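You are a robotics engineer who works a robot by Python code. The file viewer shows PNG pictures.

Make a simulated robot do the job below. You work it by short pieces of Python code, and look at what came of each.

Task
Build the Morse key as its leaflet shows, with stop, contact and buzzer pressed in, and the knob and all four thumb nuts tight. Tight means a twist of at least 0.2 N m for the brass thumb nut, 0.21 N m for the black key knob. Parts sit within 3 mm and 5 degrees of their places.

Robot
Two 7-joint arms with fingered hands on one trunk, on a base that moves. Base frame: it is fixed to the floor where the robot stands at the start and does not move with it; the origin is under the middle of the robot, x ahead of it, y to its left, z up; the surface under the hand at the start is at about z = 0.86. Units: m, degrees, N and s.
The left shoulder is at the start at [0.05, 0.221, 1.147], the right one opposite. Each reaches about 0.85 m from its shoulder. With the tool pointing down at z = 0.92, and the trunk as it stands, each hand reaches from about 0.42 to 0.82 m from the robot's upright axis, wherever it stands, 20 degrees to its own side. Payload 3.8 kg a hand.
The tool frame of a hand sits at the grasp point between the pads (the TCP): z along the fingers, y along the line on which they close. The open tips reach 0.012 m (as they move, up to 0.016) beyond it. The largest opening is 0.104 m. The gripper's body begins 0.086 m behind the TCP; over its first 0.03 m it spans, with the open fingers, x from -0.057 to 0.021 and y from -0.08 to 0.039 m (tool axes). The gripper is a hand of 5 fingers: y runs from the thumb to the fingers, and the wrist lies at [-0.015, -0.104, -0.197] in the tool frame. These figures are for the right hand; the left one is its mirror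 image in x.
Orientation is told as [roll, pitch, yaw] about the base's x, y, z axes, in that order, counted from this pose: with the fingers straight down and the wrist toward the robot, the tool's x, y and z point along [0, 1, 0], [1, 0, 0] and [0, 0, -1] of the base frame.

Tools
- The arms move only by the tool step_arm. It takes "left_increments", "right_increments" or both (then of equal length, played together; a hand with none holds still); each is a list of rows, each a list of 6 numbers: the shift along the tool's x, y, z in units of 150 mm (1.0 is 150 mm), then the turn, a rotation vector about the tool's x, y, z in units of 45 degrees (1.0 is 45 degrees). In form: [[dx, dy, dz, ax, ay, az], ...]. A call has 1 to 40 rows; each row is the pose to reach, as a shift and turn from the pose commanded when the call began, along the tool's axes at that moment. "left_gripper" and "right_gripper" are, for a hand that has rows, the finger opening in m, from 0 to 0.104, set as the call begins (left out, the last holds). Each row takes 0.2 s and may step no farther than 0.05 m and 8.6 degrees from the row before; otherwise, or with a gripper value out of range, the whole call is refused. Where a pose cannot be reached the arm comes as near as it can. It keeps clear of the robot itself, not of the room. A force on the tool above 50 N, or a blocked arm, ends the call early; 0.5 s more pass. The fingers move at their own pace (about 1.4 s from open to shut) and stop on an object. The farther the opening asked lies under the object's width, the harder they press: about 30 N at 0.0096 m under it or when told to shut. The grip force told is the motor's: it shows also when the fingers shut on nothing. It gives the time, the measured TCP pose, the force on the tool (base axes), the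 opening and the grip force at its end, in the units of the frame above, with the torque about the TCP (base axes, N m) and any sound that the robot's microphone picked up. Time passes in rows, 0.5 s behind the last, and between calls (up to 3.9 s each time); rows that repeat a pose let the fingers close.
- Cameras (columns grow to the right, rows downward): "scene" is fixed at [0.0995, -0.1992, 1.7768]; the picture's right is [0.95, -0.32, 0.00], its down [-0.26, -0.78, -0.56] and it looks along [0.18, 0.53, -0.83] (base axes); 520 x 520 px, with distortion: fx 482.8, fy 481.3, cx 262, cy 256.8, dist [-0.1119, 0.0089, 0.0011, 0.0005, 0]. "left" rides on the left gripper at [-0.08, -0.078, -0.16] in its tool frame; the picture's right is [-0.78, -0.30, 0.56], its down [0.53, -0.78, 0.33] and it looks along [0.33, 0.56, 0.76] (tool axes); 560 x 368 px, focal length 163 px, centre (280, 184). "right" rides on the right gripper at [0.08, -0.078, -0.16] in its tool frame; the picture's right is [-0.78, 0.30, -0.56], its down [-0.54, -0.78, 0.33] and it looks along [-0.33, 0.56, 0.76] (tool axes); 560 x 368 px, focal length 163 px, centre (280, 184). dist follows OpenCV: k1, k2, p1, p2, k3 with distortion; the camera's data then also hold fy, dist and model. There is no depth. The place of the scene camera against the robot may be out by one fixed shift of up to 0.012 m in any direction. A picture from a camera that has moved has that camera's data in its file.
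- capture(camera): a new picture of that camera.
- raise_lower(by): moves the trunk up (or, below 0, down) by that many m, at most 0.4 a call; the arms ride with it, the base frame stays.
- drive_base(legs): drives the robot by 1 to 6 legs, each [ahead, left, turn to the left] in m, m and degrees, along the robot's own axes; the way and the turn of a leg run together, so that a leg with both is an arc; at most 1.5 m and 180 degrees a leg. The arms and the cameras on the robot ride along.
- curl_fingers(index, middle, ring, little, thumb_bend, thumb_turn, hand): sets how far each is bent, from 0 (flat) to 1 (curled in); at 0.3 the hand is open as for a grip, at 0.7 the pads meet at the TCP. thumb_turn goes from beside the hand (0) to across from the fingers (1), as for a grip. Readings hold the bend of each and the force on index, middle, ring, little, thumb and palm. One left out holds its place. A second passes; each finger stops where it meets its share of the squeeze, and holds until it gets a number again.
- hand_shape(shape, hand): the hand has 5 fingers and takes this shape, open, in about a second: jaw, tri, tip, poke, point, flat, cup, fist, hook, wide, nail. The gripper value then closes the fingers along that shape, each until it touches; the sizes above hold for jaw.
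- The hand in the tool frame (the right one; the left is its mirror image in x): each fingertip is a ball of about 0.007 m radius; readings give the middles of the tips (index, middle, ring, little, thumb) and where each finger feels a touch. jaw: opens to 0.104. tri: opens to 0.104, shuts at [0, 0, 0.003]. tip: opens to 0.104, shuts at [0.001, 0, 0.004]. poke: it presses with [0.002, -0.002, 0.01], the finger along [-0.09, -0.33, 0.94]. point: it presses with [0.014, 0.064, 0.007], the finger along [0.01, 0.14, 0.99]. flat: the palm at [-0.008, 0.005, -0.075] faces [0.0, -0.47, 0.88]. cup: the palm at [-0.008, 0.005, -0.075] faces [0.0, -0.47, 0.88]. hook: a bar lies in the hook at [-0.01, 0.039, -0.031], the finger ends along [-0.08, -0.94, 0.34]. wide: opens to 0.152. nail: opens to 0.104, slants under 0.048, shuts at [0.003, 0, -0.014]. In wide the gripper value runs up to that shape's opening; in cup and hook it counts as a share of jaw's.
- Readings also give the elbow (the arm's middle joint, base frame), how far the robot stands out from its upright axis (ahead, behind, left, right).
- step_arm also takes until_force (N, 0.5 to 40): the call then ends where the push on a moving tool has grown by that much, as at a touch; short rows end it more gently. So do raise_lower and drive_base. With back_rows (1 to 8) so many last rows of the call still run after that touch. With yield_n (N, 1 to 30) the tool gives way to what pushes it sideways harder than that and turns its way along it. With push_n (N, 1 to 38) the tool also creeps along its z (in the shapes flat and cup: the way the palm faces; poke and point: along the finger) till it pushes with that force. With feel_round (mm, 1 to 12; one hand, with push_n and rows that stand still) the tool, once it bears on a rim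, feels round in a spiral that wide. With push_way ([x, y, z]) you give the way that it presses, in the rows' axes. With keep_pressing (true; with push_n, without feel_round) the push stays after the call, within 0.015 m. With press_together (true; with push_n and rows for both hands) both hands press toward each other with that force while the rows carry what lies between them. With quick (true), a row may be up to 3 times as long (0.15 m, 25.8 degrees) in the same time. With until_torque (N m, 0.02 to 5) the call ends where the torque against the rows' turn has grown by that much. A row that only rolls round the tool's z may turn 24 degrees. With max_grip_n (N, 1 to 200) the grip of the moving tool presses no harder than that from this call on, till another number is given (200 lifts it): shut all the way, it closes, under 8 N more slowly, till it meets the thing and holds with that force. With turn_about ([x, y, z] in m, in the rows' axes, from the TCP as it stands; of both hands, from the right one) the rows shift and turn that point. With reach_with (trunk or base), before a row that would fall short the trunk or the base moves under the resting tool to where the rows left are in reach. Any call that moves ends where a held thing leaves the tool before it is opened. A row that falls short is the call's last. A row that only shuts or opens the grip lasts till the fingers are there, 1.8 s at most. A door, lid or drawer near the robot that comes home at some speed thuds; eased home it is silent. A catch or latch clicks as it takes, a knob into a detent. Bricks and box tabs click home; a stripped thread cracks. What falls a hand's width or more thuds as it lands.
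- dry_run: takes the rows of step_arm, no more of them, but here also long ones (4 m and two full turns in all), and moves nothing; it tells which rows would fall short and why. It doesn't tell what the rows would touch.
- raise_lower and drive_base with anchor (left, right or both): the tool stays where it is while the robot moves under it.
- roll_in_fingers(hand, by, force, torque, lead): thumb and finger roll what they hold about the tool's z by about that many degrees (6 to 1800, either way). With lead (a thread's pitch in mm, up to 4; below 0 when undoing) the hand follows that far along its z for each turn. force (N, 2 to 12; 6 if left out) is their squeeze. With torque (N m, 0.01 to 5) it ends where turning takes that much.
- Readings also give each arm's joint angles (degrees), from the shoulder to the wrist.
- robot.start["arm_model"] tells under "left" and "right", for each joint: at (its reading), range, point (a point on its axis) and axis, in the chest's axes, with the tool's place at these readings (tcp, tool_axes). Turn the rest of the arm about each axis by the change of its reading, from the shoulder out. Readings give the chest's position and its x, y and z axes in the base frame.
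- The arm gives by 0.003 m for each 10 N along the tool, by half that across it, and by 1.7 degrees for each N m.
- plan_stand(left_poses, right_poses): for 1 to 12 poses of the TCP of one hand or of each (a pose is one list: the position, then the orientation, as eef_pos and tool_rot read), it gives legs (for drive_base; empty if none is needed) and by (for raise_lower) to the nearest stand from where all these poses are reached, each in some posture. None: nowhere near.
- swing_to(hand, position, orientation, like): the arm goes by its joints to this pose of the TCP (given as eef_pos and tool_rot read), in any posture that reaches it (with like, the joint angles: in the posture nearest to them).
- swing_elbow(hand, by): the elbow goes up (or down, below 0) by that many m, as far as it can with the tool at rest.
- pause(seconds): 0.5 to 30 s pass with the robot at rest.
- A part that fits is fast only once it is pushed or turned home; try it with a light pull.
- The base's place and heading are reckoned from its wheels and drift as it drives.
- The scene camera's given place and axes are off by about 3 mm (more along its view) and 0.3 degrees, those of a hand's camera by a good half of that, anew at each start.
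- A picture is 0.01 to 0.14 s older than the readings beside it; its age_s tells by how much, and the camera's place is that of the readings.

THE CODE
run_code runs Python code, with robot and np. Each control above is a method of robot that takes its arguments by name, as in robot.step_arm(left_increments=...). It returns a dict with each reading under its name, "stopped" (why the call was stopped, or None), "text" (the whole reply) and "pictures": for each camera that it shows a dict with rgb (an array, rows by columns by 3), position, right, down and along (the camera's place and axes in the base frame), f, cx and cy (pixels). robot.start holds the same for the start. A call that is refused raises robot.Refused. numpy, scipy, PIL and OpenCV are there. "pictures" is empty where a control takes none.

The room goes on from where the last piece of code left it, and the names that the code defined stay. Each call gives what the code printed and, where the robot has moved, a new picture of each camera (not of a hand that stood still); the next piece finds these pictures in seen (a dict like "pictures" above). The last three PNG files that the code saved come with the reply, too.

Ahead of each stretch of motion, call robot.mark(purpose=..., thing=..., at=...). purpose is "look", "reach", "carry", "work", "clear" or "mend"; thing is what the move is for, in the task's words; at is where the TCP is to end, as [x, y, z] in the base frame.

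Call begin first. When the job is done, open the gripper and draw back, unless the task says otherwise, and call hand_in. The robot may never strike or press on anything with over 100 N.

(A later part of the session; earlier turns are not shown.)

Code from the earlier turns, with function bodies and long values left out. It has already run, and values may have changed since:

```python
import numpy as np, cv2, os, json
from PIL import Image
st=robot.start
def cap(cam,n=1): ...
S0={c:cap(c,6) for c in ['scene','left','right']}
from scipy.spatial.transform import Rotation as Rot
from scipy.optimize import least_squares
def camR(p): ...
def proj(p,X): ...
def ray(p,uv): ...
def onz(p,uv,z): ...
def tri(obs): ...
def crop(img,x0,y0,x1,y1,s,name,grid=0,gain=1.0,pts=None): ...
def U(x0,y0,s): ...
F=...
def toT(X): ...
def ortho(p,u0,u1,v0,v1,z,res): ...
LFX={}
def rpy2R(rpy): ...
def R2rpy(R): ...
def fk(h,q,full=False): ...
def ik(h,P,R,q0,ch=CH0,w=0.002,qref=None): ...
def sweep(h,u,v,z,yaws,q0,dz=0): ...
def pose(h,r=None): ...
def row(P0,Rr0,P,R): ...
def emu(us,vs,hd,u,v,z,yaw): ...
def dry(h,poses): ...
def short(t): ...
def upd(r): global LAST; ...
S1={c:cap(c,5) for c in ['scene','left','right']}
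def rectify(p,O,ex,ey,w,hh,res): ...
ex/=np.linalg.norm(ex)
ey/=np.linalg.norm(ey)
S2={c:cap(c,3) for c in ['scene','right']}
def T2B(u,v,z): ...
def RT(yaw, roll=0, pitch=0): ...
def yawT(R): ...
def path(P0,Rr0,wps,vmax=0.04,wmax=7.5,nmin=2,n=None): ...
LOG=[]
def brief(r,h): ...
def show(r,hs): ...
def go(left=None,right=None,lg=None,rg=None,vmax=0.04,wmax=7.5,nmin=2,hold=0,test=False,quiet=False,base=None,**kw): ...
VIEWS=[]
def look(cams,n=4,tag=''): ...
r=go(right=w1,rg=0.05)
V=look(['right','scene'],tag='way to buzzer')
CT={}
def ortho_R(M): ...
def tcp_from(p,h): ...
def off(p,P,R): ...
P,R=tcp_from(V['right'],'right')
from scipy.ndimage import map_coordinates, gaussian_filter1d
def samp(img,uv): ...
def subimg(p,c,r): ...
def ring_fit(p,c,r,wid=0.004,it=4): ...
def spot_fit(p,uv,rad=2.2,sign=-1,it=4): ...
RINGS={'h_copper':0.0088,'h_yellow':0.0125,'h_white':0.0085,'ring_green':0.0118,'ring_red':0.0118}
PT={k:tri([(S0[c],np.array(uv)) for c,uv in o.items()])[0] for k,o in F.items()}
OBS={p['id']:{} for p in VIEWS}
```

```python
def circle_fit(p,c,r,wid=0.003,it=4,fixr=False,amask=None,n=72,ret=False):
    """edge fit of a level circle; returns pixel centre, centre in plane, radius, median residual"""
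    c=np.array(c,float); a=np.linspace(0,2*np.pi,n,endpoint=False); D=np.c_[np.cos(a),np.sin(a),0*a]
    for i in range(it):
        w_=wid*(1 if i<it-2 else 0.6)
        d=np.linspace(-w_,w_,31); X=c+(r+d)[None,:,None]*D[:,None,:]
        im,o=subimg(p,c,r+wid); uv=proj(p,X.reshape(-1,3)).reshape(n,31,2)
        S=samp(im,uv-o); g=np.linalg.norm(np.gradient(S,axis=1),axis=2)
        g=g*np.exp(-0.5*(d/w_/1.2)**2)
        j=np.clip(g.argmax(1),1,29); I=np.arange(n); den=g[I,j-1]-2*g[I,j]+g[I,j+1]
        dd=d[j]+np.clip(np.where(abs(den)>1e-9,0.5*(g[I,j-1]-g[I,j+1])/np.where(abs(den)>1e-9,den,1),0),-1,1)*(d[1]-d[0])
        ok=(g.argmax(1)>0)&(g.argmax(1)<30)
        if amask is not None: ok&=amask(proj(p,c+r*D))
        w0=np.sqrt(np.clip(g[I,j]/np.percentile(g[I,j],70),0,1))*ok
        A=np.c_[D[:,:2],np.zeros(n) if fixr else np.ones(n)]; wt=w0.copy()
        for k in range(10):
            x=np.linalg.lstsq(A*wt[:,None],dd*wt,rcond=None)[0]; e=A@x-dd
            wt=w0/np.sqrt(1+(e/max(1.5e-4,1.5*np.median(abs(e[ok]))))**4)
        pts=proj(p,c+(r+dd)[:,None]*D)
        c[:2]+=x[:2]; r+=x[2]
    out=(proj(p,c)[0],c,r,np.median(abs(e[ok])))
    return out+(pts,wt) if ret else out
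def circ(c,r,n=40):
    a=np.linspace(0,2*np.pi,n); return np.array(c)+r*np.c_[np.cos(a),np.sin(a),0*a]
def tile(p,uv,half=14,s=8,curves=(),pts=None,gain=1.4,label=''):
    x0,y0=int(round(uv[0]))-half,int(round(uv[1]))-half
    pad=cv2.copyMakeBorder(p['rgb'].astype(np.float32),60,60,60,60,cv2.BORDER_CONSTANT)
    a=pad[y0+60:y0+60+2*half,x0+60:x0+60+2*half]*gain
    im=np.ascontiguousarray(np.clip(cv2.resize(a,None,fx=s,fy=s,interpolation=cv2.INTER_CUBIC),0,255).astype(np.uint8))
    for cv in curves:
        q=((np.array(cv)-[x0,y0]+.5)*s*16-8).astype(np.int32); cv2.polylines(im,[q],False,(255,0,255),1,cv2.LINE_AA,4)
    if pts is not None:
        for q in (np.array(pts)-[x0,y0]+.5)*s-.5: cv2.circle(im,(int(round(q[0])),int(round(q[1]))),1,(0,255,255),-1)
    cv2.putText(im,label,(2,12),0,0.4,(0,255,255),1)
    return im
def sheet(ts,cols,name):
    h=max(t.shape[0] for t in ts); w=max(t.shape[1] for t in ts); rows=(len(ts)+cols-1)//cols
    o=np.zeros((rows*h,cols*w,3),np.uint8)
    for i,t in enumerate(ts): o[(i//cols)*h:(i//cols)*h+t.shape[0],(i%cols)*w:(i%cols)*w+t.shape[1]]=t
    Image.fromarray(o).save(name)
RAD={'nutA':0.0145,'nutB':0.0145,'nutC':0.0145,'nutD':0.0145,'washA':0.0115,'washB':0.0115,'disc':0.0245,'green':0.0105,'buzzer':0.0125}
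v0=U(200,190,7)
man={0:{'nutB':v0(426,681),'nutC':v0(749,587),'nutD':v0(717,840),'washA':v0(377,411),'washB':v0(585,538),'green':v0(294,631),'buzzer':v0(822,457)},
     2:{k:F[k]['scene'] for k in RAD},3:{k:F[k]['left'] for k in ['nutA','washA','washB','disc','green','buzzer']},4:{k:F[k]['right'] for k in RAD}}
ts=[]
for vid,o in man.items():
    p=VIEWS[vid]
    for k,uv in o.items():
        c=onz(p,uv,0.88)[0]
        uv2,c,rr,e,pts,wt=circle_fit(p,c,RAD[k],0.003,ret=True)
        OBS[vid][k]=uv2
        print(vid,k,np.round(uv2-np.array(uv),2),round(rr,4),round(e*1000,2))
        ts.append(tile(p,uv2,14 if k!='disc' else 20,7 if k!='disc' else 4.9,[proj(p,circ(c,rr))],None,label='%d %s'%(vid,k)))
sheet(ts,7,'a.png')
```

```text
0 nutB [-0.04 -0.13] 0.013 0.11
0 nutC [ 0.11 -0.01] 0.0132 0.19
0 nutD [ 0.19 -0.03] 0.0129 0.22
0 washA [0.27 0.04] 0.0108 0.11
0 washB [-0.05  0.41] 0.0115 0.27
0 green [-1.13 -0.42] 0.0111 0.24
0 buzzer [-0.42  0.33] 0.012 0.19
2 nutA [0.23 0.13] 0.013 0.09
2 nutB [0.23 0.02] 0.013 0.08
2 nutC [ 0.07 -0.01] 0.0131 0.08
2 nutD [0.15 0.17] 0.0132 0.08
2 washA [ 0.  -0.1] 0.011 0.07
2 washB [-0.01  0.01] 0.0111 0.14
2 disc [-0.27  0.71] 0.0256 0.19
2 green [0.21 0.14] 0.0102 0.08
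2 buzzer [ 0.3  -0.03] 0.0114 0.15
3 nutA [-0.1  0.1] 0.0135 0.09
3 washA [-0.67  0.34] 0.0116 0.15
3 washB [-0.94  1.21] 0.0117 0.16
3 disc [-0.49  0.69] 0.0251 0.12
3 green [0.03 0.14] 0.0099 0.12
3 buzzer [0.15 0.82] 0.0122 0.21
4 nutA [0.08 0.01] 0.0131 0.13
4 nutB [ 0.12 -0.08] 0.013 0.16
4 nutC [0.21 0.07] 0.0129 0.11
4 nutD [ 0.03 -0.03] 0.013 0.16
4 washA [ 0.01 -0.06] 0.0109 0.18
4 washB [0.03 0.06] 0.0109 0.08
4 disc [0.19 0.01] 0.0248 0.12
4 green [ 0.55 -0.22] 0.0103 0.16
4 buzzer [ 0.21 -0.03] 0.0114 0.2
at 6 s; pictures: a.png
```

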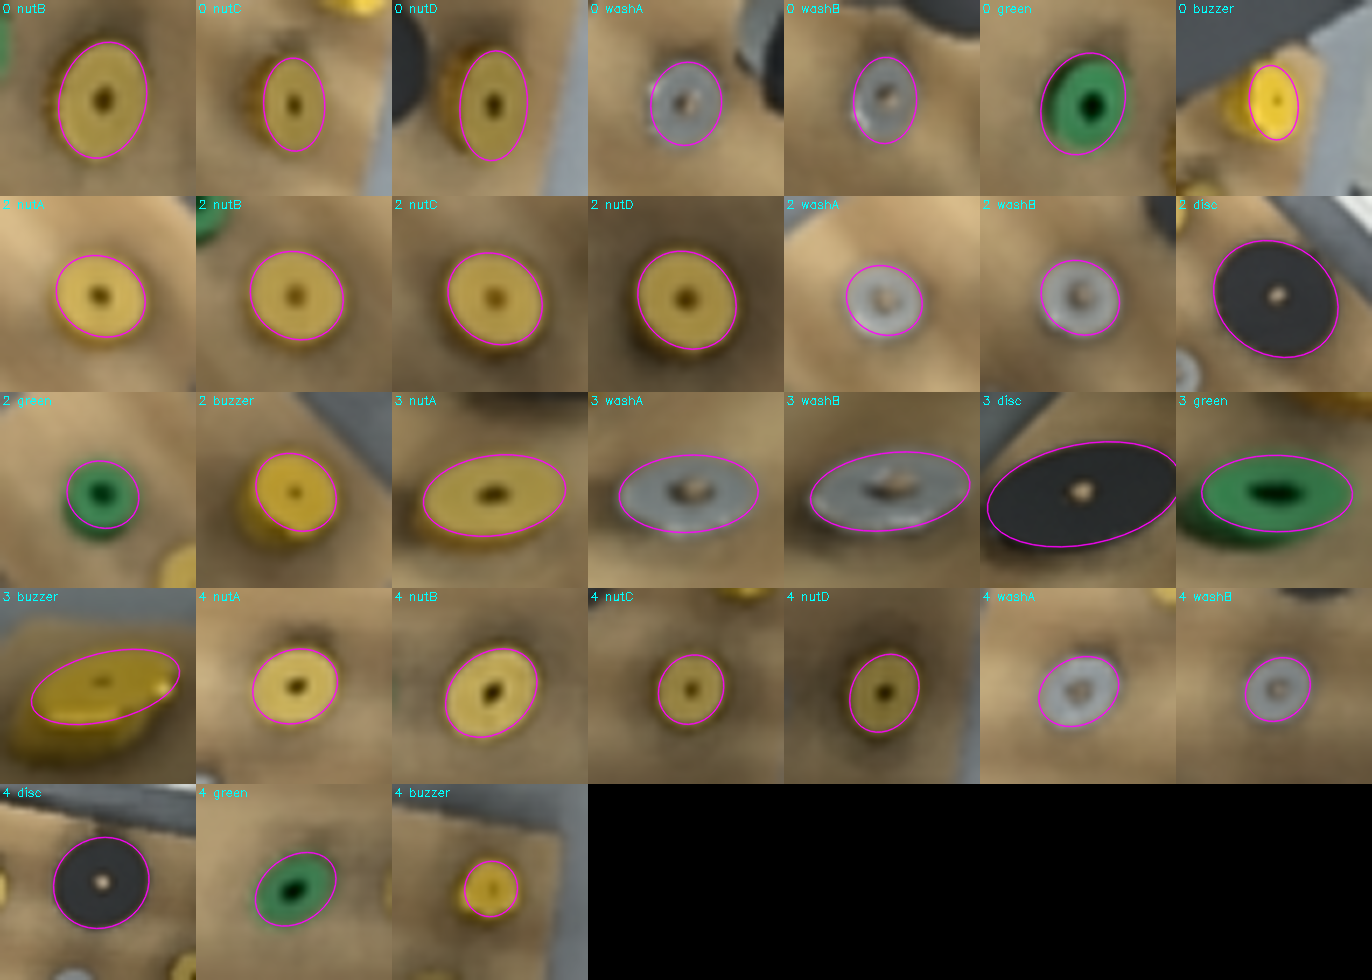

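```python
HOLE={'nutA':.0022,'nutB':.0022,'nutC':.0022,'nutD':.0022,'green':.003,'buzzer':.0012,'red':.003,'weight':.003,'blkA1':.003,'blkA2':.003,'blkB1':.003,'blkB2':.003,'capA1':.003,'capA2':.003,'capB1':.003,'capB2':.003}
def hole_fit(p,c,r,search=0.004):
    """dark hole in a level face, fitted in the face's plane"""
    c=np.array(c,float); g=p['rgb'].astype(float)
    px=np.linalg.norm(c-p['position'])/p['f']   # metres a pixel, roughly
    rad=r+1.1*px*(0.8 if p['cam']!='scene' else 1)
    im,o=subimg(p,c,search+rad*1.4); g=im.mean(2)
    def grid(c,R_,n):
        d=np.linspace(-R_,R_,n); dx,dy=np.meshgrid(d,d); uv=proj(p,np.c_[c[0]+dx.ravel(),c[1]+dy.ravel(),np.full(n*n,c[2])])-o
        return dx,dy,map_coordinates(g,[uv[:,1],uv[:,0]],order=3,mode='nearest').reshape(n,n)
    if search>0:
        dx,dy,v=grid(c,search,25); v=cv2.GaussianBlur(v,(0,0),max(0.5,r/(search/12)*0.5)); v[np.hypot(dx,dy)>search]=1e9
        i=np.unravel_index(v.argmin(),v.shape); c[:2]+=[dx[i],dy[i]]
    for i in range(4):
        dx,dy,v=grid(c,rad*1.25,31); rr=np.hypot(dx,dy); v=-v
        bg=np.median(v[(rr>rad)&(rr<rad*1.25)]); pk=v[rr<rad].max()
        w=np.clip(v-(bg+0.3*(pk-bg)),0,0.45*(pk-bg))*(rr<=rad)
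        if w.sum()<=0: return None,c,0
        c[:2]+=[(w*dx).sum()/w.sum(),(w*dy).sum()/w.sum()]
    return proj(p,c)[0],c,pk-bg
a7=U(0,90,6.5)
man[7]={'capB2':a7(200,358),'capB1':a7(279,431),'weight':a7(512,473),'red':a7(632,650),'capA2':a7(227,687),'capA1':a7(237,780),'blkA2':a7(513,769),'blkA1':a7(408,851)}
for vid,c in [(2,'scene'),(3,'left')]:
    for k in ['red','weight','blkA1','blkA2','blkB1','blkB2','capA1','capA2','capB1','capB2']: man[vid][k]=F[k][c]
for vid,o in man.items():
    p=VIEWS[vid]
    for k,uv in o.items():
        if k in HOLE:
            uv2,c,con=hole_fit(p,onz(p,uv,PT[k][2])[0],HOLE[k],0.002); OBS[vid][k]=uv2
OBS[6].pop('h_copper'); 
for k in ['ring_green','ring_red']: OBS[7].pop(k)
OBS[9].pop('ring_green')
for vid,k,uv in [(6,'h_copper',U(400,50,7)(793,326)),(7,'ring_green',a7(1041,757)),(7,'ring_red',a7(949,905))]:
    p=VIEWS[vid]; OBS[vid][k]=ring_fit(p,onz(p,uv,0.869)[0],0.0082 if 'cop' in k else 0.012,0.0042)[0]
USE=[0,2,3,4,6,7]
SIG={'washA':0.35,'washB':0.35,'disc':0.4,'buzzer':0.25}
def perturb(p,d6,base=None):
    """camera moved by d6 in its own axes (mm, mrad)"""
    q=dict(p); Rc=ortho_R(camR(p).T); pos=np.array(p['position'])+Rc@d6[:3]*1e-3
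    Rc=Rc@Rot.from_rotvec(d6[3:]*1e-3).as_matrix()
    if base is not None:
        Rb=Rot.from_rotvec([0,0,base[2]*1e-3]).as_matrix(); pos=Rb@pos+np.r_[base[:2]*1e-3,0]; Rc=Rb@Rc
    q['position']=pos; q['right'],q['down'],q['along']=Rc.T
    return q
MOUNT={'left':np.zeros(6),'right':np.zeros(6),'scene':np.zeros(6)}; DV={}; ODO=np.zeros(3)
def camof(vid):
    p=VIEWS[vid]
    return perturb(p,MOUNT[p['cam']]+DV.get(vid,np.zeros(6)),ODO if (p['tag']=='S0' or p['cam']=='scene') else None)
PLATE=list(RINGS)
def ba(use=None,verbose=True):
    global ODO
    use=use or USE
    names=sorted({k for v in use for k in OBS[v] if sum(k in OBS[w] for w in use)>=2})
    hv=[v for v in use if VIEWS[v]['cam']!='scene']
    x0=np.r_[np.concatenate([MOUNT[c] for c in ('left','right','scene')]),ODO,np.concatenate([DV.get(v,np.zeros(6)) for v in hv]),np.concatenate([PT[k]*1000 for k in names])]
    idx={k:i for i,k in enumerate(names)}; n0=21+6*len(hv)
    per={v:([idx[k] for k in OBS[v] if k in idx],np.array([OBS[v][k] for k in OBS[v] if k in idx]),np.array([SIG.get(k,0.06 if k in PLATE else 0.15) for k in OBS[v] if k in idx])) for v in use}
    nuts=[idx[k] for k in names if k.startswith('nut') and len(k)==4]; pl=[idx[k] for k in PLATE]
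    def f(x,raw=False):
        M=dict(zip(('left','right','scene'),x[:18].reshape(3,6))); od=x[18:21]; D=dict(zip(hv,x[21:n0].reshape(-1,6))); X=x[n0:].reshape(-1,3)*1e-3
        out=[]; rw={}
        for v in use:
            p=VIEWS[v]; q=perturb(p,M[p['cam']]+D.get(v,0),od if (p['tag']=='S0' or p['cam']=='scene') else None)
            i,uv,sg=per[v]; e=proj(q,X[i])-uv; rw[v]=e; e=e/sg[:,None]
            out.append((e/(1+(e**2).sum(1,keepdims=True)/9)**0.25).ravel())
        if raw: return rw
        out+=[M['left']/[1.5,1.5,1.5,3,3,3],M['right']/[1.5,1.5,1.5,3,3,3],M['scene']/[7,7,7,6,6,6],od/[6,6,8]]
        out+=[D[v]/[0.8,0.8,0.8,1.5,1.5,1.5] for v in hv]
        out+=[(X[pl,2]-X[pl,2].mean())/0.00005,(X[nuts,2]-X[nuts,2].mean())/0.0001]
        return np.concatenate(out)
    s=least_squares(f,x0,method='lm'); x=s.x
    for c,m in zip(('left','right','scene'),x[:18].reshape(3,6)): MOUNT[c]=m
    ODO=x[18:21]
    for v,d in zip(hv,x[21:n0].reshape(-1,6)): DV[v]=d
    for k,X in zip(names,x[n0:].reshape(-1,3)): PT[k]=X*1e-3
    if verbose:
        rw=f(x,True); print('cost',round(s.cost,1),'n',len(s.fun)-len(x)); print({c:np.round(m,1) for c,m in MOUNT.items()},np.round(ODO,1))
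        for v in use:
            ks=[k for k in OBS[v] if k in idx]; e=np.linalg.norm(rw[v],axis=1)
            print(v,VIEWS[v]['cam'],'rms %.2f'%np.sqrt((e**2).mean()),np.round(DV.get(v,0),1),[(k,round(float(a),2)) for k,a in zip(ks,e) if a>0.3])
        for k in names: print(k,np.round(toT(PT[k])[0],4),end='; ')
ba()
```

```text
cost 26.1 n 109
{'left': array([ 2.9, -0.5,  2.8,  1.1, -0.4,  1.1]), 'right': array([ 0.5, -1. , -3.8, -1.1, -2.3, -2.2]), 'scene': array([-3.1, -4.9,  2.9, -1.9,  1.2, -4. ])} [ 2.4 -2.5  1.7]
0 right rms 0.09 [ 0.1  0.4  0.2  0.2 -0.4 -1.5] []
2 scene rms 0.08 0 []
3 left rms 0.07 [ 0.9  0.4  1.1 -0.5 -0.5 -0.2] []
4 right rms 0.10 [ 0.2 -0.1 -0.2 -0.1  0.5  0.4] []
6 left rms 0.06 [-0.1 -0.6 -0.3  0.8  0.4  0.5] []
7 right rms 0.06 [-0.1 -0.5 -1.1 -0.3 -0.6  0.5] []
blkA1 [0.392  0.3824 0.8997]; blkA2 [0.4195 0.3773 0.8993]; blkB1 [0.4417 0.4968 0.8976]; blkB2 [0.4525 0.5234 0.8964]; buzzer [ 0.5118 -0.1793  0.8877]; capA1 [0.3996 0.4303 0.8789]; capA2 [0.4221 0.4476 0.8781]; capB1 [0.4948 0.4848 0.8783]; capB2 [0.507  0.5101 0.8782]; disc [ 0.5065 -0.1042  0.8842]; green [ 0.3946 -0.0283  0.8837]; h_copper [0.4467 0.1152 0.8759]; h_white [0.4468 0.2195 0.8759]; h_yellow [0.4116 0.1193 0.8759]; nutA [ 0.4931 -0.0452  0.8859]; nutB [ 0.3981 -0.0672  0.8859]; nutC [ 0.462  -0.164   0.8859]; nutD [ 0.3974 -0.1756  0.8859]; red [0.4651 0.3801 0.8834]; ring_green [0.4759 0.2636 0.8759]; ring_red [0.4177 0.2636 0.8759]; washA [ 0.4498 -0.0237  0.8826]; washB [ 0.4495 -0.102   0.8818]; weight [0.5033 0.4317 0.8916];
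at 6 s; pictures: none, as the robot has not moved
```

```python
r=go(right=[(T2B(0.505,-0.15,1.0),RT(5)),(T2B(0.512,-0.179,0.945),RT(5))],rg=0.04,vmax=0.035)
V=look(['right','scene'],tag='above buzzer')
crop(V['right']['rgb'],60,130,340,368,4.5,'a.png',10,1.4,pts=proj(V['right'],[PT[k] for k in RAD]))
print(r['right_fingertips'])
```

```text
right uvz=[ 0.5125 -0.1796  0.9451] rot=[-0.2  0.1  5.2] F=[0.3, -0.5, -0.1] Tq=[-0.01, 0.0, 0.0] w=0.0365 grip=0.1 ff=[0.0, 0.0, 0.0, 0.1, 0.0, 0.0] q= [86.9, 58.9, -76.5, 95.3, -110.9, 60.6, -154.0]
t 8.5 stopped: None {"right joints allow a turn about the tool's z of": [140.0, -10.0]} []
[[0.0004, 0.0275, 0.0037], [-0.009, -0.004, -0.0467], [-0.025, -0.0064, -0.0547], [-0.0361, -0.0088, -0.0604], [-0.0002, -0.0274, 0.0026]]
at 8 s; pictures: scene, right, a.png
```

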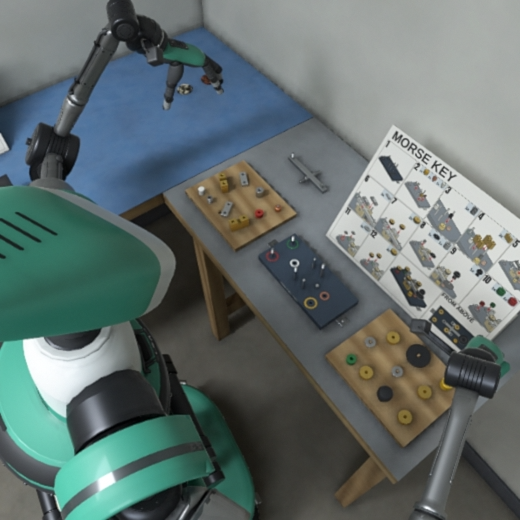

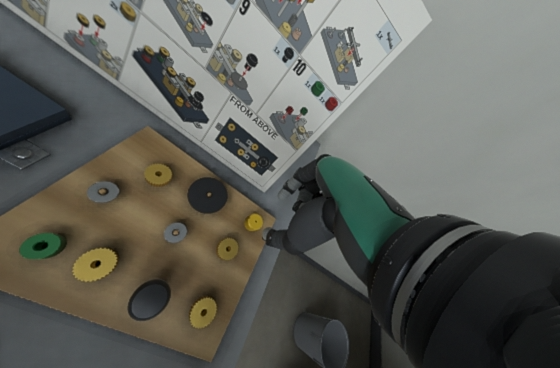

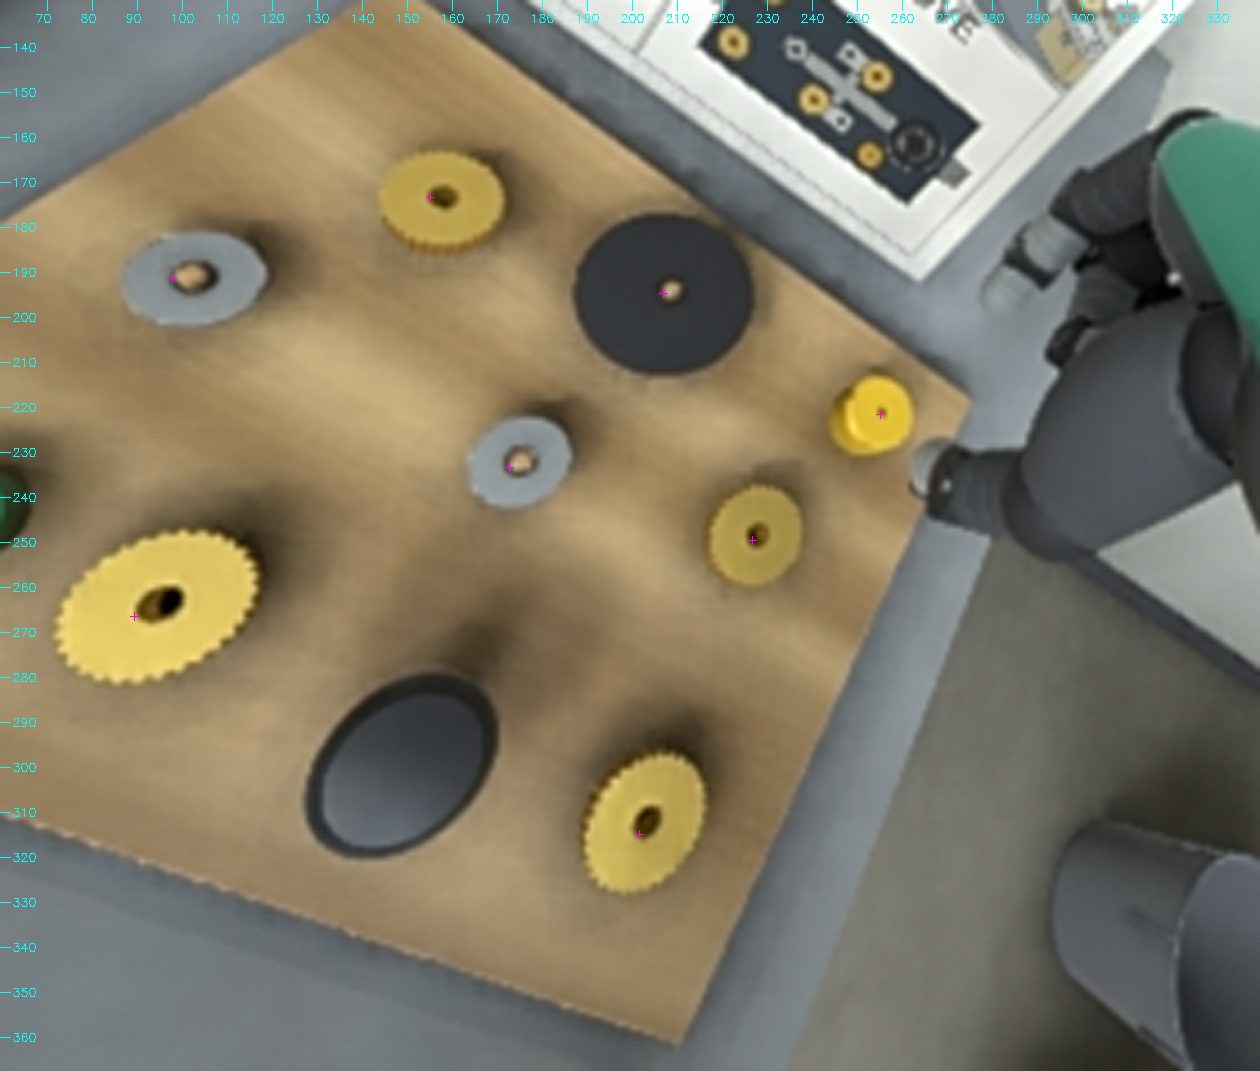

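```python
RAD.update({'nutA':0.013,'nutB':0.013,'nutC':0.013,'nutD':0.013,'washA':0.011,'washB':0.011,'disc':0.025,'green':0.010,'buzzer':0.0115})
def observe(vid,names,show_=True,search=0.003,name='a.png'):
    OBS.setdefault(vid,{}); ts=[]; q=camof(vid)
    for k in names:
        uv=proj(q,PT[k])[0]; H,Wd=q['rgb'].shape[:2]
        if not(8<uv[0]<Wd-8 and 8<uv[1]<H-8): continue
        if k in RINGS:
            r0={'h_copper':0.0082,'h_white':0.0082}.get(k,0.012)
            uv2,c,rr,e=ring_fit(q,PT[k],r0,0.0045)
        elif k in HOLE and not(k.startswith('nut') and np.linalg.norm(PT[k]-q['position'])<0.33):
            uv2,c,con=hole_fit(q,PT[k],HOLE[k],search); rr=HOLE[k]
        else:
            uv2,c,rr,e=circle_fit(q,PT[k],RAD[k],search,it=5)
        if uv2 is None: continue
        OBS[vid][k]=uv2; cv=proj(q,circ(c,rr)); hf=int(max(10,np.abs(cv-uv2).max()*1.3))
        ts.append(tile(q,uv2,hf,100/hf,[cv],[uv],label='%s %.1f'%(k,rr*1000)))
    if show_ and ts: sheet(ts,6,name)
vid=V['right']['id']
observe(vid,list(RAD))
USE.append(vid); ba()
```

```text
cost 27.7 n 127
{'left': array([ 2.8, -0.5,  2.8,  0.7, -0.4,  0.9]), 'right': array([ 0.4, -1. , -3.9, -0.8, -2.4, -2.6]), 'scene': array([-2.9, -4.8,  3. , -1.7,  1. , -4.3])} [ 2.6 -2.4  1.8]
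0 right rms 0.10 [ 0.2  0.3  0.2  0.3 -0.4 -1.4] []
2 scene rms 0.08 0 []
3 left rms 0.08 [ 0.9  0.4  1.  -0.6 -0.4 -0.2] []
4 right rms 0.10 [ 0.2 -0.2 -0.2 -0.2  0.5  0.5] []
6 left rms 0.06 [-0.1 -0.6 -0.3  0.8  0.3  0.4] []
7 right rms 0.06 [-0.  -0.6 -1.1 -0.3 -0.5  0.6] []
10 right rms 0.08 [-0.2  0.2 -0.1  0.  -0.2 -0.3] []
blkA1 [0.392  0.3825 0.8997]; blkA2 [0.4196 0.3773 0.8993]; blkB1 [0.4417 0.4969 0.8976]; blkB2 [0.4525 0.5235 0.8964]; buzzer [ 0.512  -0.1791  0.8878]; capA1 [0.3997 0.4304 0.8789]; capA2 [0.4221 0.4476 0.8782]; capB1 [0.4948 0.4849 0.8783]; capB2 [0.507  0.5102 0.8782]; disc [ 0.5066 -0.1038  0.8844]; green [ 0.3948 -0.0282  0.8837]; h_copper [0.4469 0.1153 0.876 ]; h_white [0.4469 0.2196 0.876 ]; h_yellow [0.4118 0.1193 0.876 ]; nutA [ 0.4934 -0.0451  0.886 ]; nutB [ 0.3985 -0.0672  0.8859]; nutC [ 0.4623 -0.1639  0.886 ]; nutD [ 0.3976 -0.1755  0.886 ]; red [0.4651 0.3802 0.8835]; ring_green [0.476  0.2637 0.876 ]; ring_red [0.4178 0.2637 0.876 ]; washA [ 0.45   -0.0235  0.8826]; washB [ 0.4498 -0.1018  0.882 ]; weight [0.5033 0.4318 0.8916];
at 8 s; pictures: a.png
```

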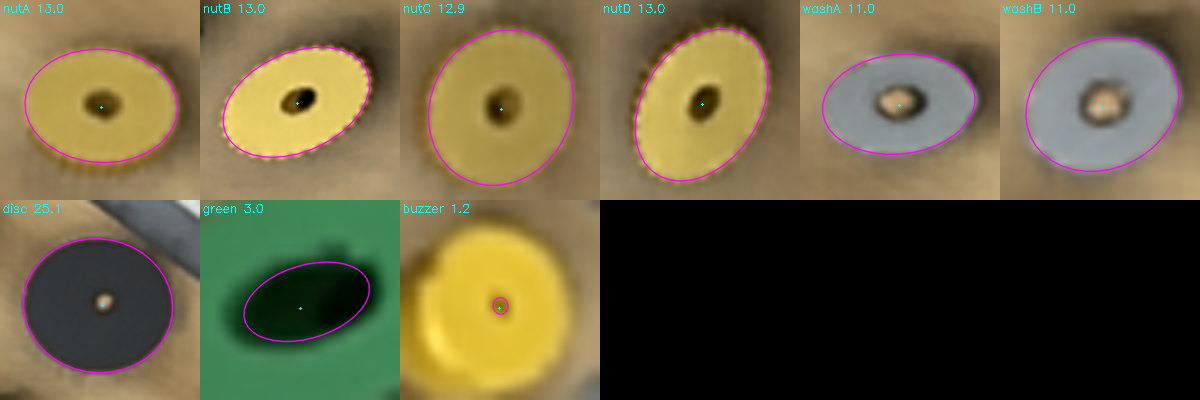

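```python
NOM={'right':(np.array([0.08,-0.078,-0.16]),ortho_R(CT['right'][1])),'left':(np.array([-0.08,-0.078,-0.16]),ortho_R(CT['left'][1]))}
def toolcam(p,mount=None):
    h=p['cam']; q=dict(p); q['position']=NOM[h][0]; q['right'],q['down'],q['along']=NOM[h][1].T
    return perturb(q,MOUNT[h] if mount is None else mount)
def ball(q,c,r):
    d=c-q['position']; d/=np.linalg.norm(d); a=np.cross(d,[1,0,0]); a/=np.linalg.norm(a); b=np.cross(d,a); t=np.linspace(0,2*np.pi,30)
    return proj(q,c+r*(np.outer(np.cos(t),a)+np.outer(np.sin(t),b)))
ts=[]
for vid,tips in [(9,[[0.0005,0.0582,0.0027],[-0.0005,-0.059,0.002]]),(0,VIEWS[0]['tips'][[0,4]]),(10,VIEWS[10]['tips'][[0,4]])]:
    p=VIEWS[vid]
    for m in [None,np.zeros(6)]:
        q=toolcam(p,m)
        for t in tips:
            t=np.array(t); ts.append(tile(q,proj(q,t)[0],14,10,[ball(q,t,0.007)],gain=1.6,label='%d %s'%(vid,'est' if m is None else 'nom')))
sheet(ts,4,'a.png')
for vid in [0,10]:
    p=VIEWS[vid]; print(off(p,*p['tcp']))
q=camof(10)
b=PT['buzzer']
ts=[tile(q,proj(q,b)[0],16,14,[proj(q,circ(b,0.0115)),proj(q,circ(b-[0,0,h],0.0115))],label=str(h)) for h in (0.012,0.014,0.016)]
sheet(ts,3,'b.png')
```

```text
(array([ 0.0797, -0.0789, -0.1598]), array([-0.09, -0.1 , -0.  ]))
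(array([ 0.0805, -0.0786, -0.1596]), array([-0.14, -0.05,  0.06]))
at 8 s; pictures: a.png, b.png
```

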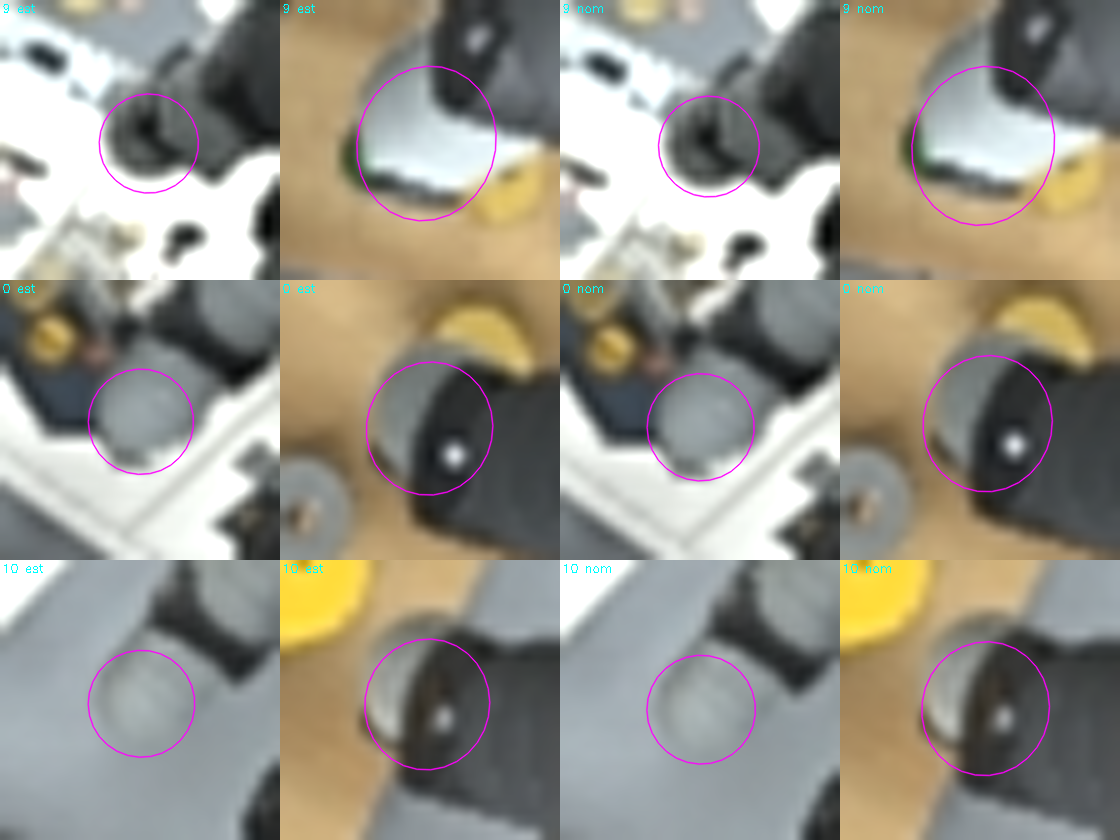

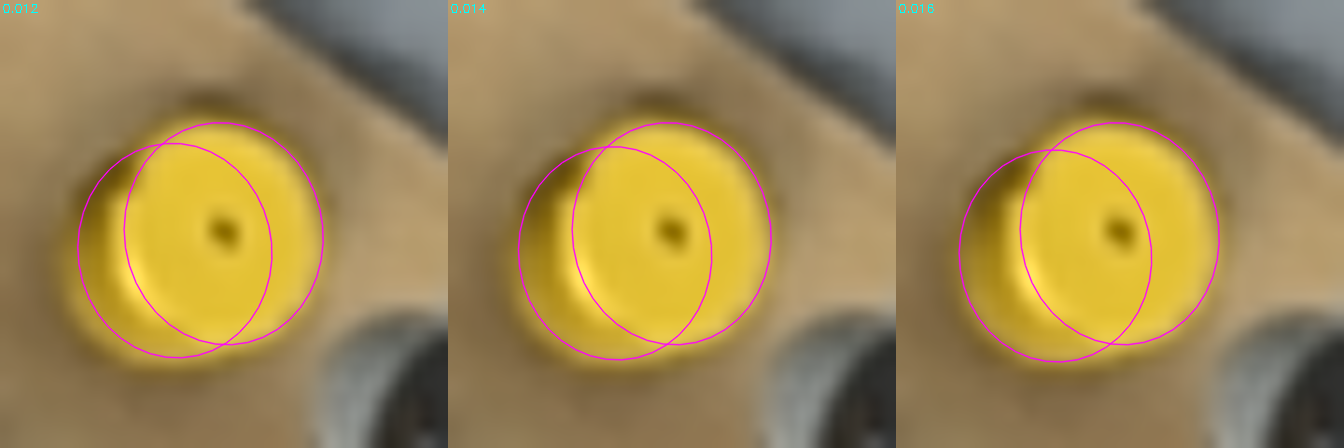

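```python
def tcp_vis(vid):
    q=camof(vid); t=toolcam(VIEWS[vid]); R=camR(q).T@camR(t); return q['position']-R@t['position'],ortho_R(R)
def pT(P,R=None): return (np.round(toT(P)[0],4).tolist(),np.round(yawT(R),2).tolist()) if R is not None else np.round(toT(P)[0],4).tolist()
Pv,Rv=tcp_vis(10); print(pT(Pv,Rv),pT(*pose('right')))
b=PT['buzzer']; Rg=RT(5)
tgt=np.array([b[0],b[1],0.893])
r=go(right=[(tgt,Rg)],rg=0.036,vmax=0.02,base={'right':(Pv,Rv)})
def vrows(h,dzs,R=None):
    R=pose(h)[1] if R is None else R
    return [list(np.r_[R.T@np.array([0,0,d])/0.15,0,0,0]) for d in dzs]
def step(h,rows,g=None,quiet=False,**kw):
    a={h+'_increments':rows}
    if g is not None: a[h+'_gripper']=g
    r=upd(robot.step_arm(**a,**kw)); LOG.append(r['text'])
    if not quiet: show(r,[h])
    return r
r=step('right',vrows('right',-np.arange(1,10)*0.002),until_force=2.0)
print(r['right_fingertips'])
V=look(['right'],tag='touch tray buzzer')
crop(V['right']['rgb'],230,170,330,260,10,'a.png',10,1.4)
```

```text
([0.512, -0.1793, 0.9449], [-0.25, -0.03, 5.15]) ([0.5125, -0.1796, 0.9451], [-0.2, 0.1, 5.2])
right uvz=[ 0.5103 -0.1777  0.8921] rot=[0.4 0.1 5.1] F=[0.4, -0.5, -0.6] Tq=[-0.01, -0.02, -0.01] w=0.0345 grip=0.1 ff=[0.1, 0.0, 0.2, 0.1, 0.1, 0.1] q= [83.8, 58.8, -80.8, 94.4, -113.5, 53.7, -152.1]
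t 9.7 stopped: None {"right joints allow a turn about the tool's z of": [140.0, -10.0]} []
right uvz=[ 0.5111 -0.1791  0.8858] rot=[0.4 0.2 5.1] F=[0.9, 0.3, 1.7] Tq=[-0.01, 0.01, 0.01] w=0.0346 grip=0.0 ff=[0.0, 0.1, 0.0, 0.0, 0.8, 0.1] q= [83.2, 58.7, -80.9, 94.1, -113.9, 53.1, -152.1]
t 11.1 stopped: stopped in row 5 (right hand): the force on the tool changed by as much as was asked; the commanded pose now lies on the row's line, as far along as the tool got {'right_touch': [None, None, None, None, [0.0046, -0.0289, 0.0117]], "right joints allow a turn about the tool's z of": [140.0, -10.0], 'stopped in row 5 (right hand)': "the force on the tool changed by as much as was asked; the commanded pose now lies on the row's line, as far along as the tool got"} []
[[0.0006, 0.026, 0.0046], [-0.009, -0.004, -0.0467], [-0.025, -0.0064, -0.0547], [-0.0361, -0.0088, -0.0604], [0.0002, -0.0266, 0.0035]]
at 11 s; pictures: scene, right, a.png
```

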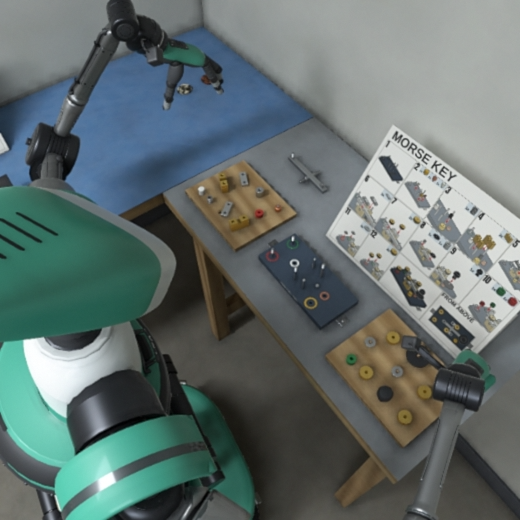

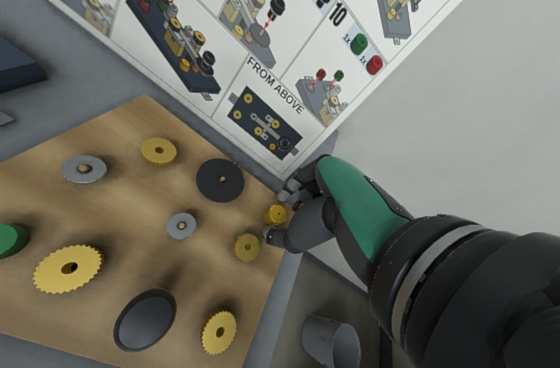

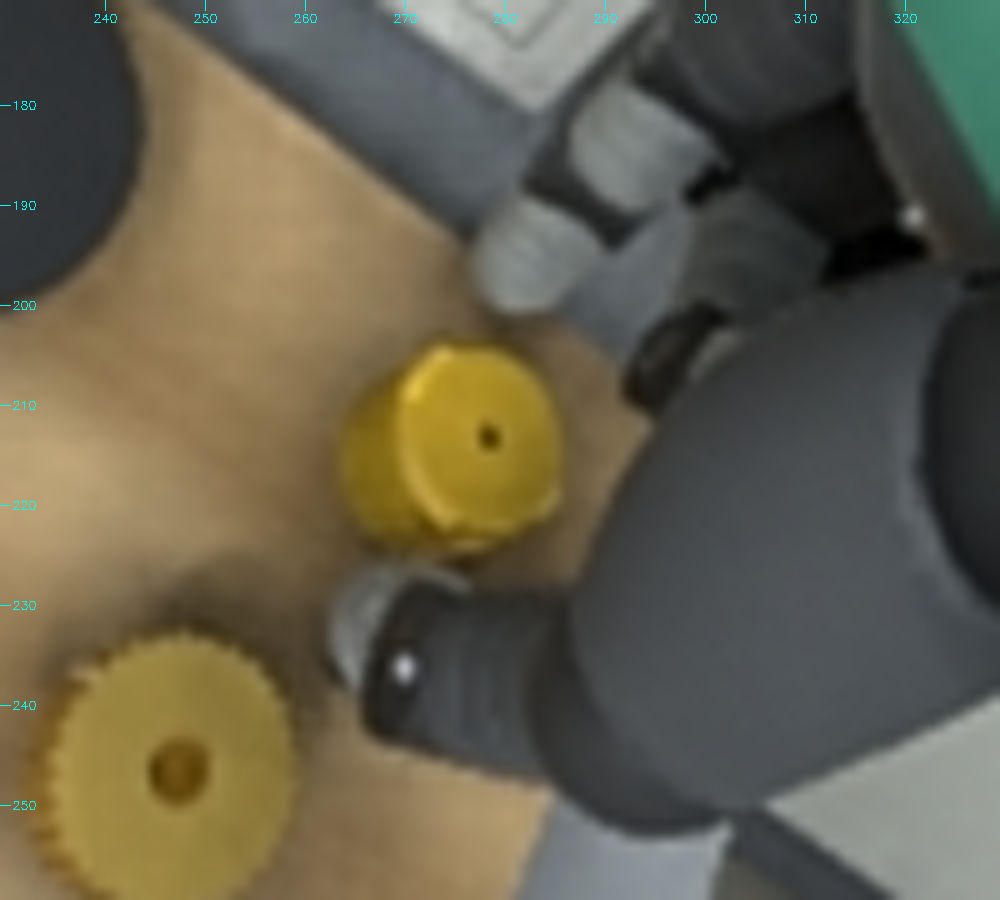

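```python
def pnp(vid,prior=(0.8,1.5)):
    p=VIEWS[vid]; ks=[k for k in OBS[vid] if k in PT]; X=np.array([PT[k] for k in ks]); uv=np.array([OBS[vid][k] for k in ks]); sg=np.array([SIG.get(k,0.06 if k in PLATE else 0.15) for k in ks])
    def f(d):
        e=(proj(perturb(p,MOUNT[p['cam']]+d),X)-uv)/sg[:,None]
        return np.r_[(e/(1+(e**2).sum(1,keepdims=True)/9)**0.25).ravel(),d[:3]/prior[0],d[3:]/prior[1]]
    s=least_squares(f,np.zeros(6)); DV[vid]=s.x
    e=np.linalg.norm(proj(camof(vid),X)-uv,axis=1)
    print('pnp',vid,np.round(s.x,2),dict(zip(ks,np.round(e,2).tolist())))
vid=V['right']['id']
observe(vid,[k for k in RAD if k!='green']); pnp(vid); observe(vid,[k for k in RAD if k!='green'],search=0.002)
USE.append(vid); ba()
Pv,Rv=tcp_vis(vid); print('\n',pT(Pv,Rv),pT(*pose('right')),'buzzer top in tool',np.round(Rv.T@(PT['buzzer']-Pv),4))
q=camof(vid); b=PT['buzzer']
ts=[tile(q,proj(q,b)[0]-[3,0],18,12,[proj(q,circ(b-[0,0,0.001],0.012)),proj(q,circ(b-[0,0,h],0.012))],label=str(h)) for h in (0.014,0.015,0.016)]
sheet(ts,3,'b.png')
# tray corners
X,res=tri([(camof(2),np.array(F['trayR_FL']['scene'])),(camof(3),np.array(F['trayR_FL']['left'])),(camof(4),np.array(F['trayR_FL']['right'])),(camof(0),np.array(v0(408,87)))]); print(pT(X),res)
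X,res=tri([(camof(2),np.array(F['trayR_NL']['scene'])),(camof(3),np.array(F['trayR_NL']['left'])),(camof(4),np.array(F['trayR_NL']['right'])),(camof(0),np.array(v0(65,705)))]); print(pT(X),res)
```

```text
pnp 12 [-0.78 -0.07 -0.15 -0.33 -0.47  0.53] {'nutA': 0.09, 'nutB': 0.0, 'nutC': 0.1, 'nutD': 0.05, 'washA': 0.24, 'washB': 0.19, 'disc': 0.17, 'buzzer': 0.14}
cost 28.6 n 143
{'left': array([ 2.8, -0.5,  2.8,  0.8, -0.4,  0.7]), 'right': array([ 0.4, -1. , -3.8, -0.8, -2.3, -2.7]), 'scene': array([-3. , -4.8,  2.7, -1.8,  1.1, -4.5])} [ 2.7 -2.5  1.9]
0 right rms 0.11 [ 0.3  0.3  0.3  0.3 -0.3 -1.5] []
2 scene rms 0.08 0 []
3 left rms 0.08 [ 0.9  0.5  1.  -0.5 -0.4 -0.2] []
4 right rms 0.11 [ 0.3 -0.2 -0.2 -0.2  0.5  0.5] []
6 left rms 0.06 [-0.1 -0.6 -0.2  0.8  0.3  0.4] []
7 right rms 0.06 [ 0.  -0.6 -1.1 -0.2 -0.5  0.5] []
10 right rms 0.08 [ 0.   0.2  0.   0.1  0.  -0.4] []
12 right rms 0.07 [-0.5 -0.  -0.1 -0.2 -0.3  0.3] []
blkA1 [0.3922 0.3824 0.8996]; blkA2 [0.4197 0.3772 0.8992]; blkB1 [0.4418 0.4968 0.8974]; blkB2 [0.4526 0.5235 0.8962]; buzzer [ 0.5123 -0.1794  0.8878]; capA1 [0.3998 0.4303 0.8788]; capA2 [0.4222 0.4476 0.878 ]; capB1 [0.4949 0.4848 0.8782]; capB2 [0.5071 0.5101 0.8781]; disc [ 0.5068 -0.1041  0.8843]; green [ 0.395  -0.0285  0.8837]; h_copper [0.4471 0.1151 0.8759]; h_white [0.4471 0.2195 0.8758]; h_yellow [0.412  0.1192 0.8759]; nutA [ 0.4936 -0.0453  0.886 ]; nutB [ 0.3987 -0.0674  0.8859]; nutC [ 0.4625 -0.1642  0.8859]; nutD [ 0.3978 -0.1758  0.886 ]; red [0.4653 0.3801 0.8833]; ring_green [0.4761 0.2636 0.8759]; ring_red [0.418  0.2635 0.8759]; washA [ 0.4502 -0.0238  0.8825]; washB [ 0.4501 -0.102   0.882 ]; weight [0.5035 0.4317 0.8915]; 
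 ([0.5114, -0.1787, 0.8859], [0.44, 0.08, 5.18]) ([0.5111, -0.1791, 0.8858], [0.4, 0.2, 5.1]) buzzer top in tool [-0.0007  0.0008 -0.0019]
[0.543, 0.0105, 0.8712] [array([-0.14, -0.24]), array([-0.23,  0.28]), array([0.23, 0.09]), array([0.26, 0.11])]
[0.3621, 0.0105, 0.8717] [array([-0.26,  0.03]), array([-0.16,  0.05]), array([-0.11,  0.05]), array([ 0.48, -0.16])]
at 11 s; pictures: a.png, b.png
```

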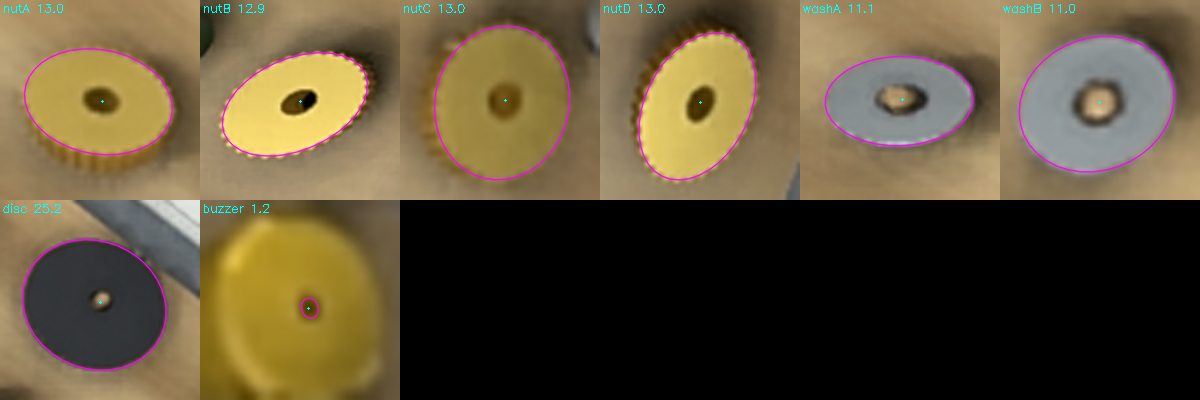

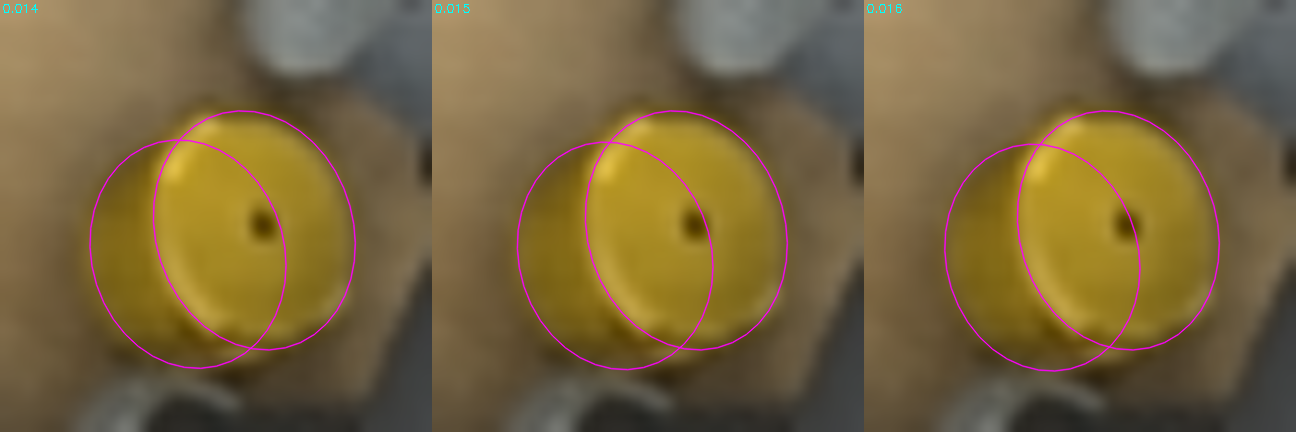

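```python
import inspect
TOUCH=[(12,np.array([0.0046,-0.0289,0.0117]),'buzzer',-0.016,0.0007)]   # view, tool point, landmark, height of the touched face from it, sigma
TIPOBS=[]   # view, tool point, pixel, sigma
def ba(use=None,verbose=True,names_show=None):
    global ODO
    use=use or USE
    names=sorted({k for v in use for k in OBS[v] if sum(k in OBS[w] for w in use)>=2})
    hv=[v for v in use if VIEWS[v]['cam']!='scene']
    x0=np.r_[np.concatenate([MOUNT[c] for c in ('left','right','scene')]),ODO,np.concatenate([DV.get(v,np.zeros(6)) for v in hv]),np.concatenate([PT[k]*1000 for k in names])]
    idx={k:i for i,k in enumerate(names)}; n0=21+6*len(hv)
    per={v:([idx[k] for k in OBS[v] if k in idx],np.array([OBS[v][k] for k in OBS[v] if k in idx]),np.array([SIG.get(k,0.06 if k in PLATE else 0.15) for k in OBS[v] if k in idx])) for v in use}
    nuts=[idx[k] for k in names if k.startswith('nut') and len(k)==4]; pl=[idx[k] for k in PLATE]
    def f(x,raw=False):
        M=dict(zip(('left','right','scene'),x[:18].reshape(3,6))); od=x[18:21]; D=dict(zip(hv,x[21:n0].reshape(-1,6))); X=x[n0:].reshape(-1,3)*1e-3
        out=[]; rw={}; Q={}
        TC={h:toolcam({'cam':h,'f':162.8,'cx':280.,'cy':184.},M[h]) for h in ('left','right')}
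        for v in use:
            p=VIEWS[v]; q=perturb(p,M[p['cam']]+D.get(v,0),od if (p['tag']=='S0' or p['cam']=='scene') else None); Q[v]=q
            i,uv,sg=per[v]; e=proj(q,X[i])-uv; rw[v]=e; e=e/sg[:,None]
            out.append((e/(1+(e**2).sum(1,keepdims=True)/9)**0.25).ravel())
            if 'tcp' in p:
                t=TC[p['cam']]; R=camR(q).T@camR(t); P=q['position']-R@t['position']
                out.append((P-p['tcp'][0])/0.0007); out.append(Rot.from_matrix(R@p['tcp'][1].T).as_rotvec()/0.0015)
        ex=[]
        for v,tp,k,dz,sg in TOUCH:
            q=Q[v]; t=TC[VIEWS[v]['cam']]; R=camR(q).T@camR(t); P=q['position']-R@t['position']
            ex.append([((P+R@tp)[2]-X[idx[k],2]-dz)/sg])
        for h,tp,uv,sg in TIPOBS: ex.append((proj(TC[h],tp)[0]-uv)/sg)
        if raw: return rw,ex
        out+=ex+[M['left']/[1.5,1.5,3.5,3,3,3],M['right']/[1.5,1.5,3.5,3,3,3],M['scene']/[4,4,8,6,6,6],od/[6,6,8]]
        out+=[D[v]/[0.8,0.8,0.8,1.5,1.5,1.5] for v in hv]
        out+=[(X[pl,2]-X[pl,2].mean())/0.00005,(X[nuts,2]-X[nuts,2].mean())/0.0001]
        return np.concatenate(out)
    s=least_squares(f,x0,method='lm'); x=s.x
    for c,m in zip(('left','right','scene'),x[:18].reshape(3,6)): MOUNT[c]=m
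    ODO=x[18:21]
    for v,d in zip(hv,x[21:n0].reshape(-1,6)): DV[v]=d
    for k,X in zip(names,x[n0:].reshape(-1,3)): PT[k]=X*1e-3
    if verbose:
        rw,ex=f(x,True); print('cost',round(s.cost,1),'n',len(s.fun)-len(x),'extra',[np.round(e,1).tolist() for e in ex]); print({c:np.round(m,1).tolist() for c,m in MOUNT.items()},np.round(ODO,1))
        for v in use:
            ks=[k for k in OBS[v] if k in idx]; e=np.linalg.norm(rw[v],axis=1)
            bad=[(k,round(float(a),2)) for k,a in zip(ks,e) if a>0.35]
            if bad or v==use[-1]: print(v,VIEWS[v]['cam'],'rms %.2f'%np.sqrt((e**2).mean()),np.round(DV.get(v,0),1),bad)
        for k in (names_show or names): print(k,np.round(toT(PT[k])[0],4),end='; ')
        print()
ba()
Pv,Rv=tcp_vis(12); print(pT(Pv,Rv),pT(*pose('right')),'buzzer top in tool',np.round(Rv.T@(PT['buzzer']-Pv),4))
ts=[]
for vid in (0,10,12):
    p=VIEWS[vid]; q=toolcam(p)
    for t in p['tips'][[0,4]]: ts.append(tile(q,proj(q,t)[0],12,14,[ball(q,t,0.007)],gain=1.6,label='%d'%vid))
sheet(ts,4,'a.png')
```

```text
cost 29.3 n 162 extra [[0.3]]
{'left': [1.6, -0.3, 1.6, 1.1, 0.7, 1.1], 'right': [0.3, -0.9, -6.7, -1.0, -0.7, -2.6], 'scene': [-4.1, -5.6, 1.3, -1.5, 1.5, -4.1]} [ 2.  -2.4  1.5]
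12 right rms 0.07 [-0.6 -0.3  0.  -1.3 -0.5  0.2] []
blkA1 [0.3911 0.3831 0.9015]; blkA2 [0.4186 0.3779 0.9012]; blkB1 [0.4408 0.4974 0.8994]; blkB2 [0.4517 0.524  0.8982]; buzzer [ 0.5106 -0.1787  0.8901]; capA1 [0.3988 0.4309 0.8808]; capA2 [0.4212 0.4481 0.88  ]; capB1 [0.4939 0.4852 0.8804]; capB2 [0.5061 0.5104 0.8803]; disc [ 0.5052 -0.1034  0.8865]; green [ 0.3935 -0.0277  0.8858]; h_copper [0.4457 0.1158 0.8779]; h_white [0.4458 0.2201 0.8779]; h_yellow [0.4106 0.1198 0.8779]; nutA [ 0.492  -0.0446  0.8881]; nutB [ 0.3971 -0.0667  0.8881]; nutC [ 0.4609 -0.1635  0.8881]; nutD [ 0.3961 -0.1751  0.8881]; red [0.4642 0.3806 0.8854]; ring_green [0.4749 0.2642 0.8779]; ring_red [0.4168 0.2642 0.8779]; washA [ 0.4487 -0.0232  0.8846]; washB [ 0.4485 -0.1014  0.8842]; weight [0.5024 0.4322 0.8936]; 
([0.5114, -0.1786, 0.8859], [0.43, 0.13, 5.16]) ([0.5111, -0.1791, 0.8858], [0.4, 0.2, 5.1]) buzzer top in tool [ 0.0001 -0.0008 -0.0042]
at 11 s; pictures: a.png
```

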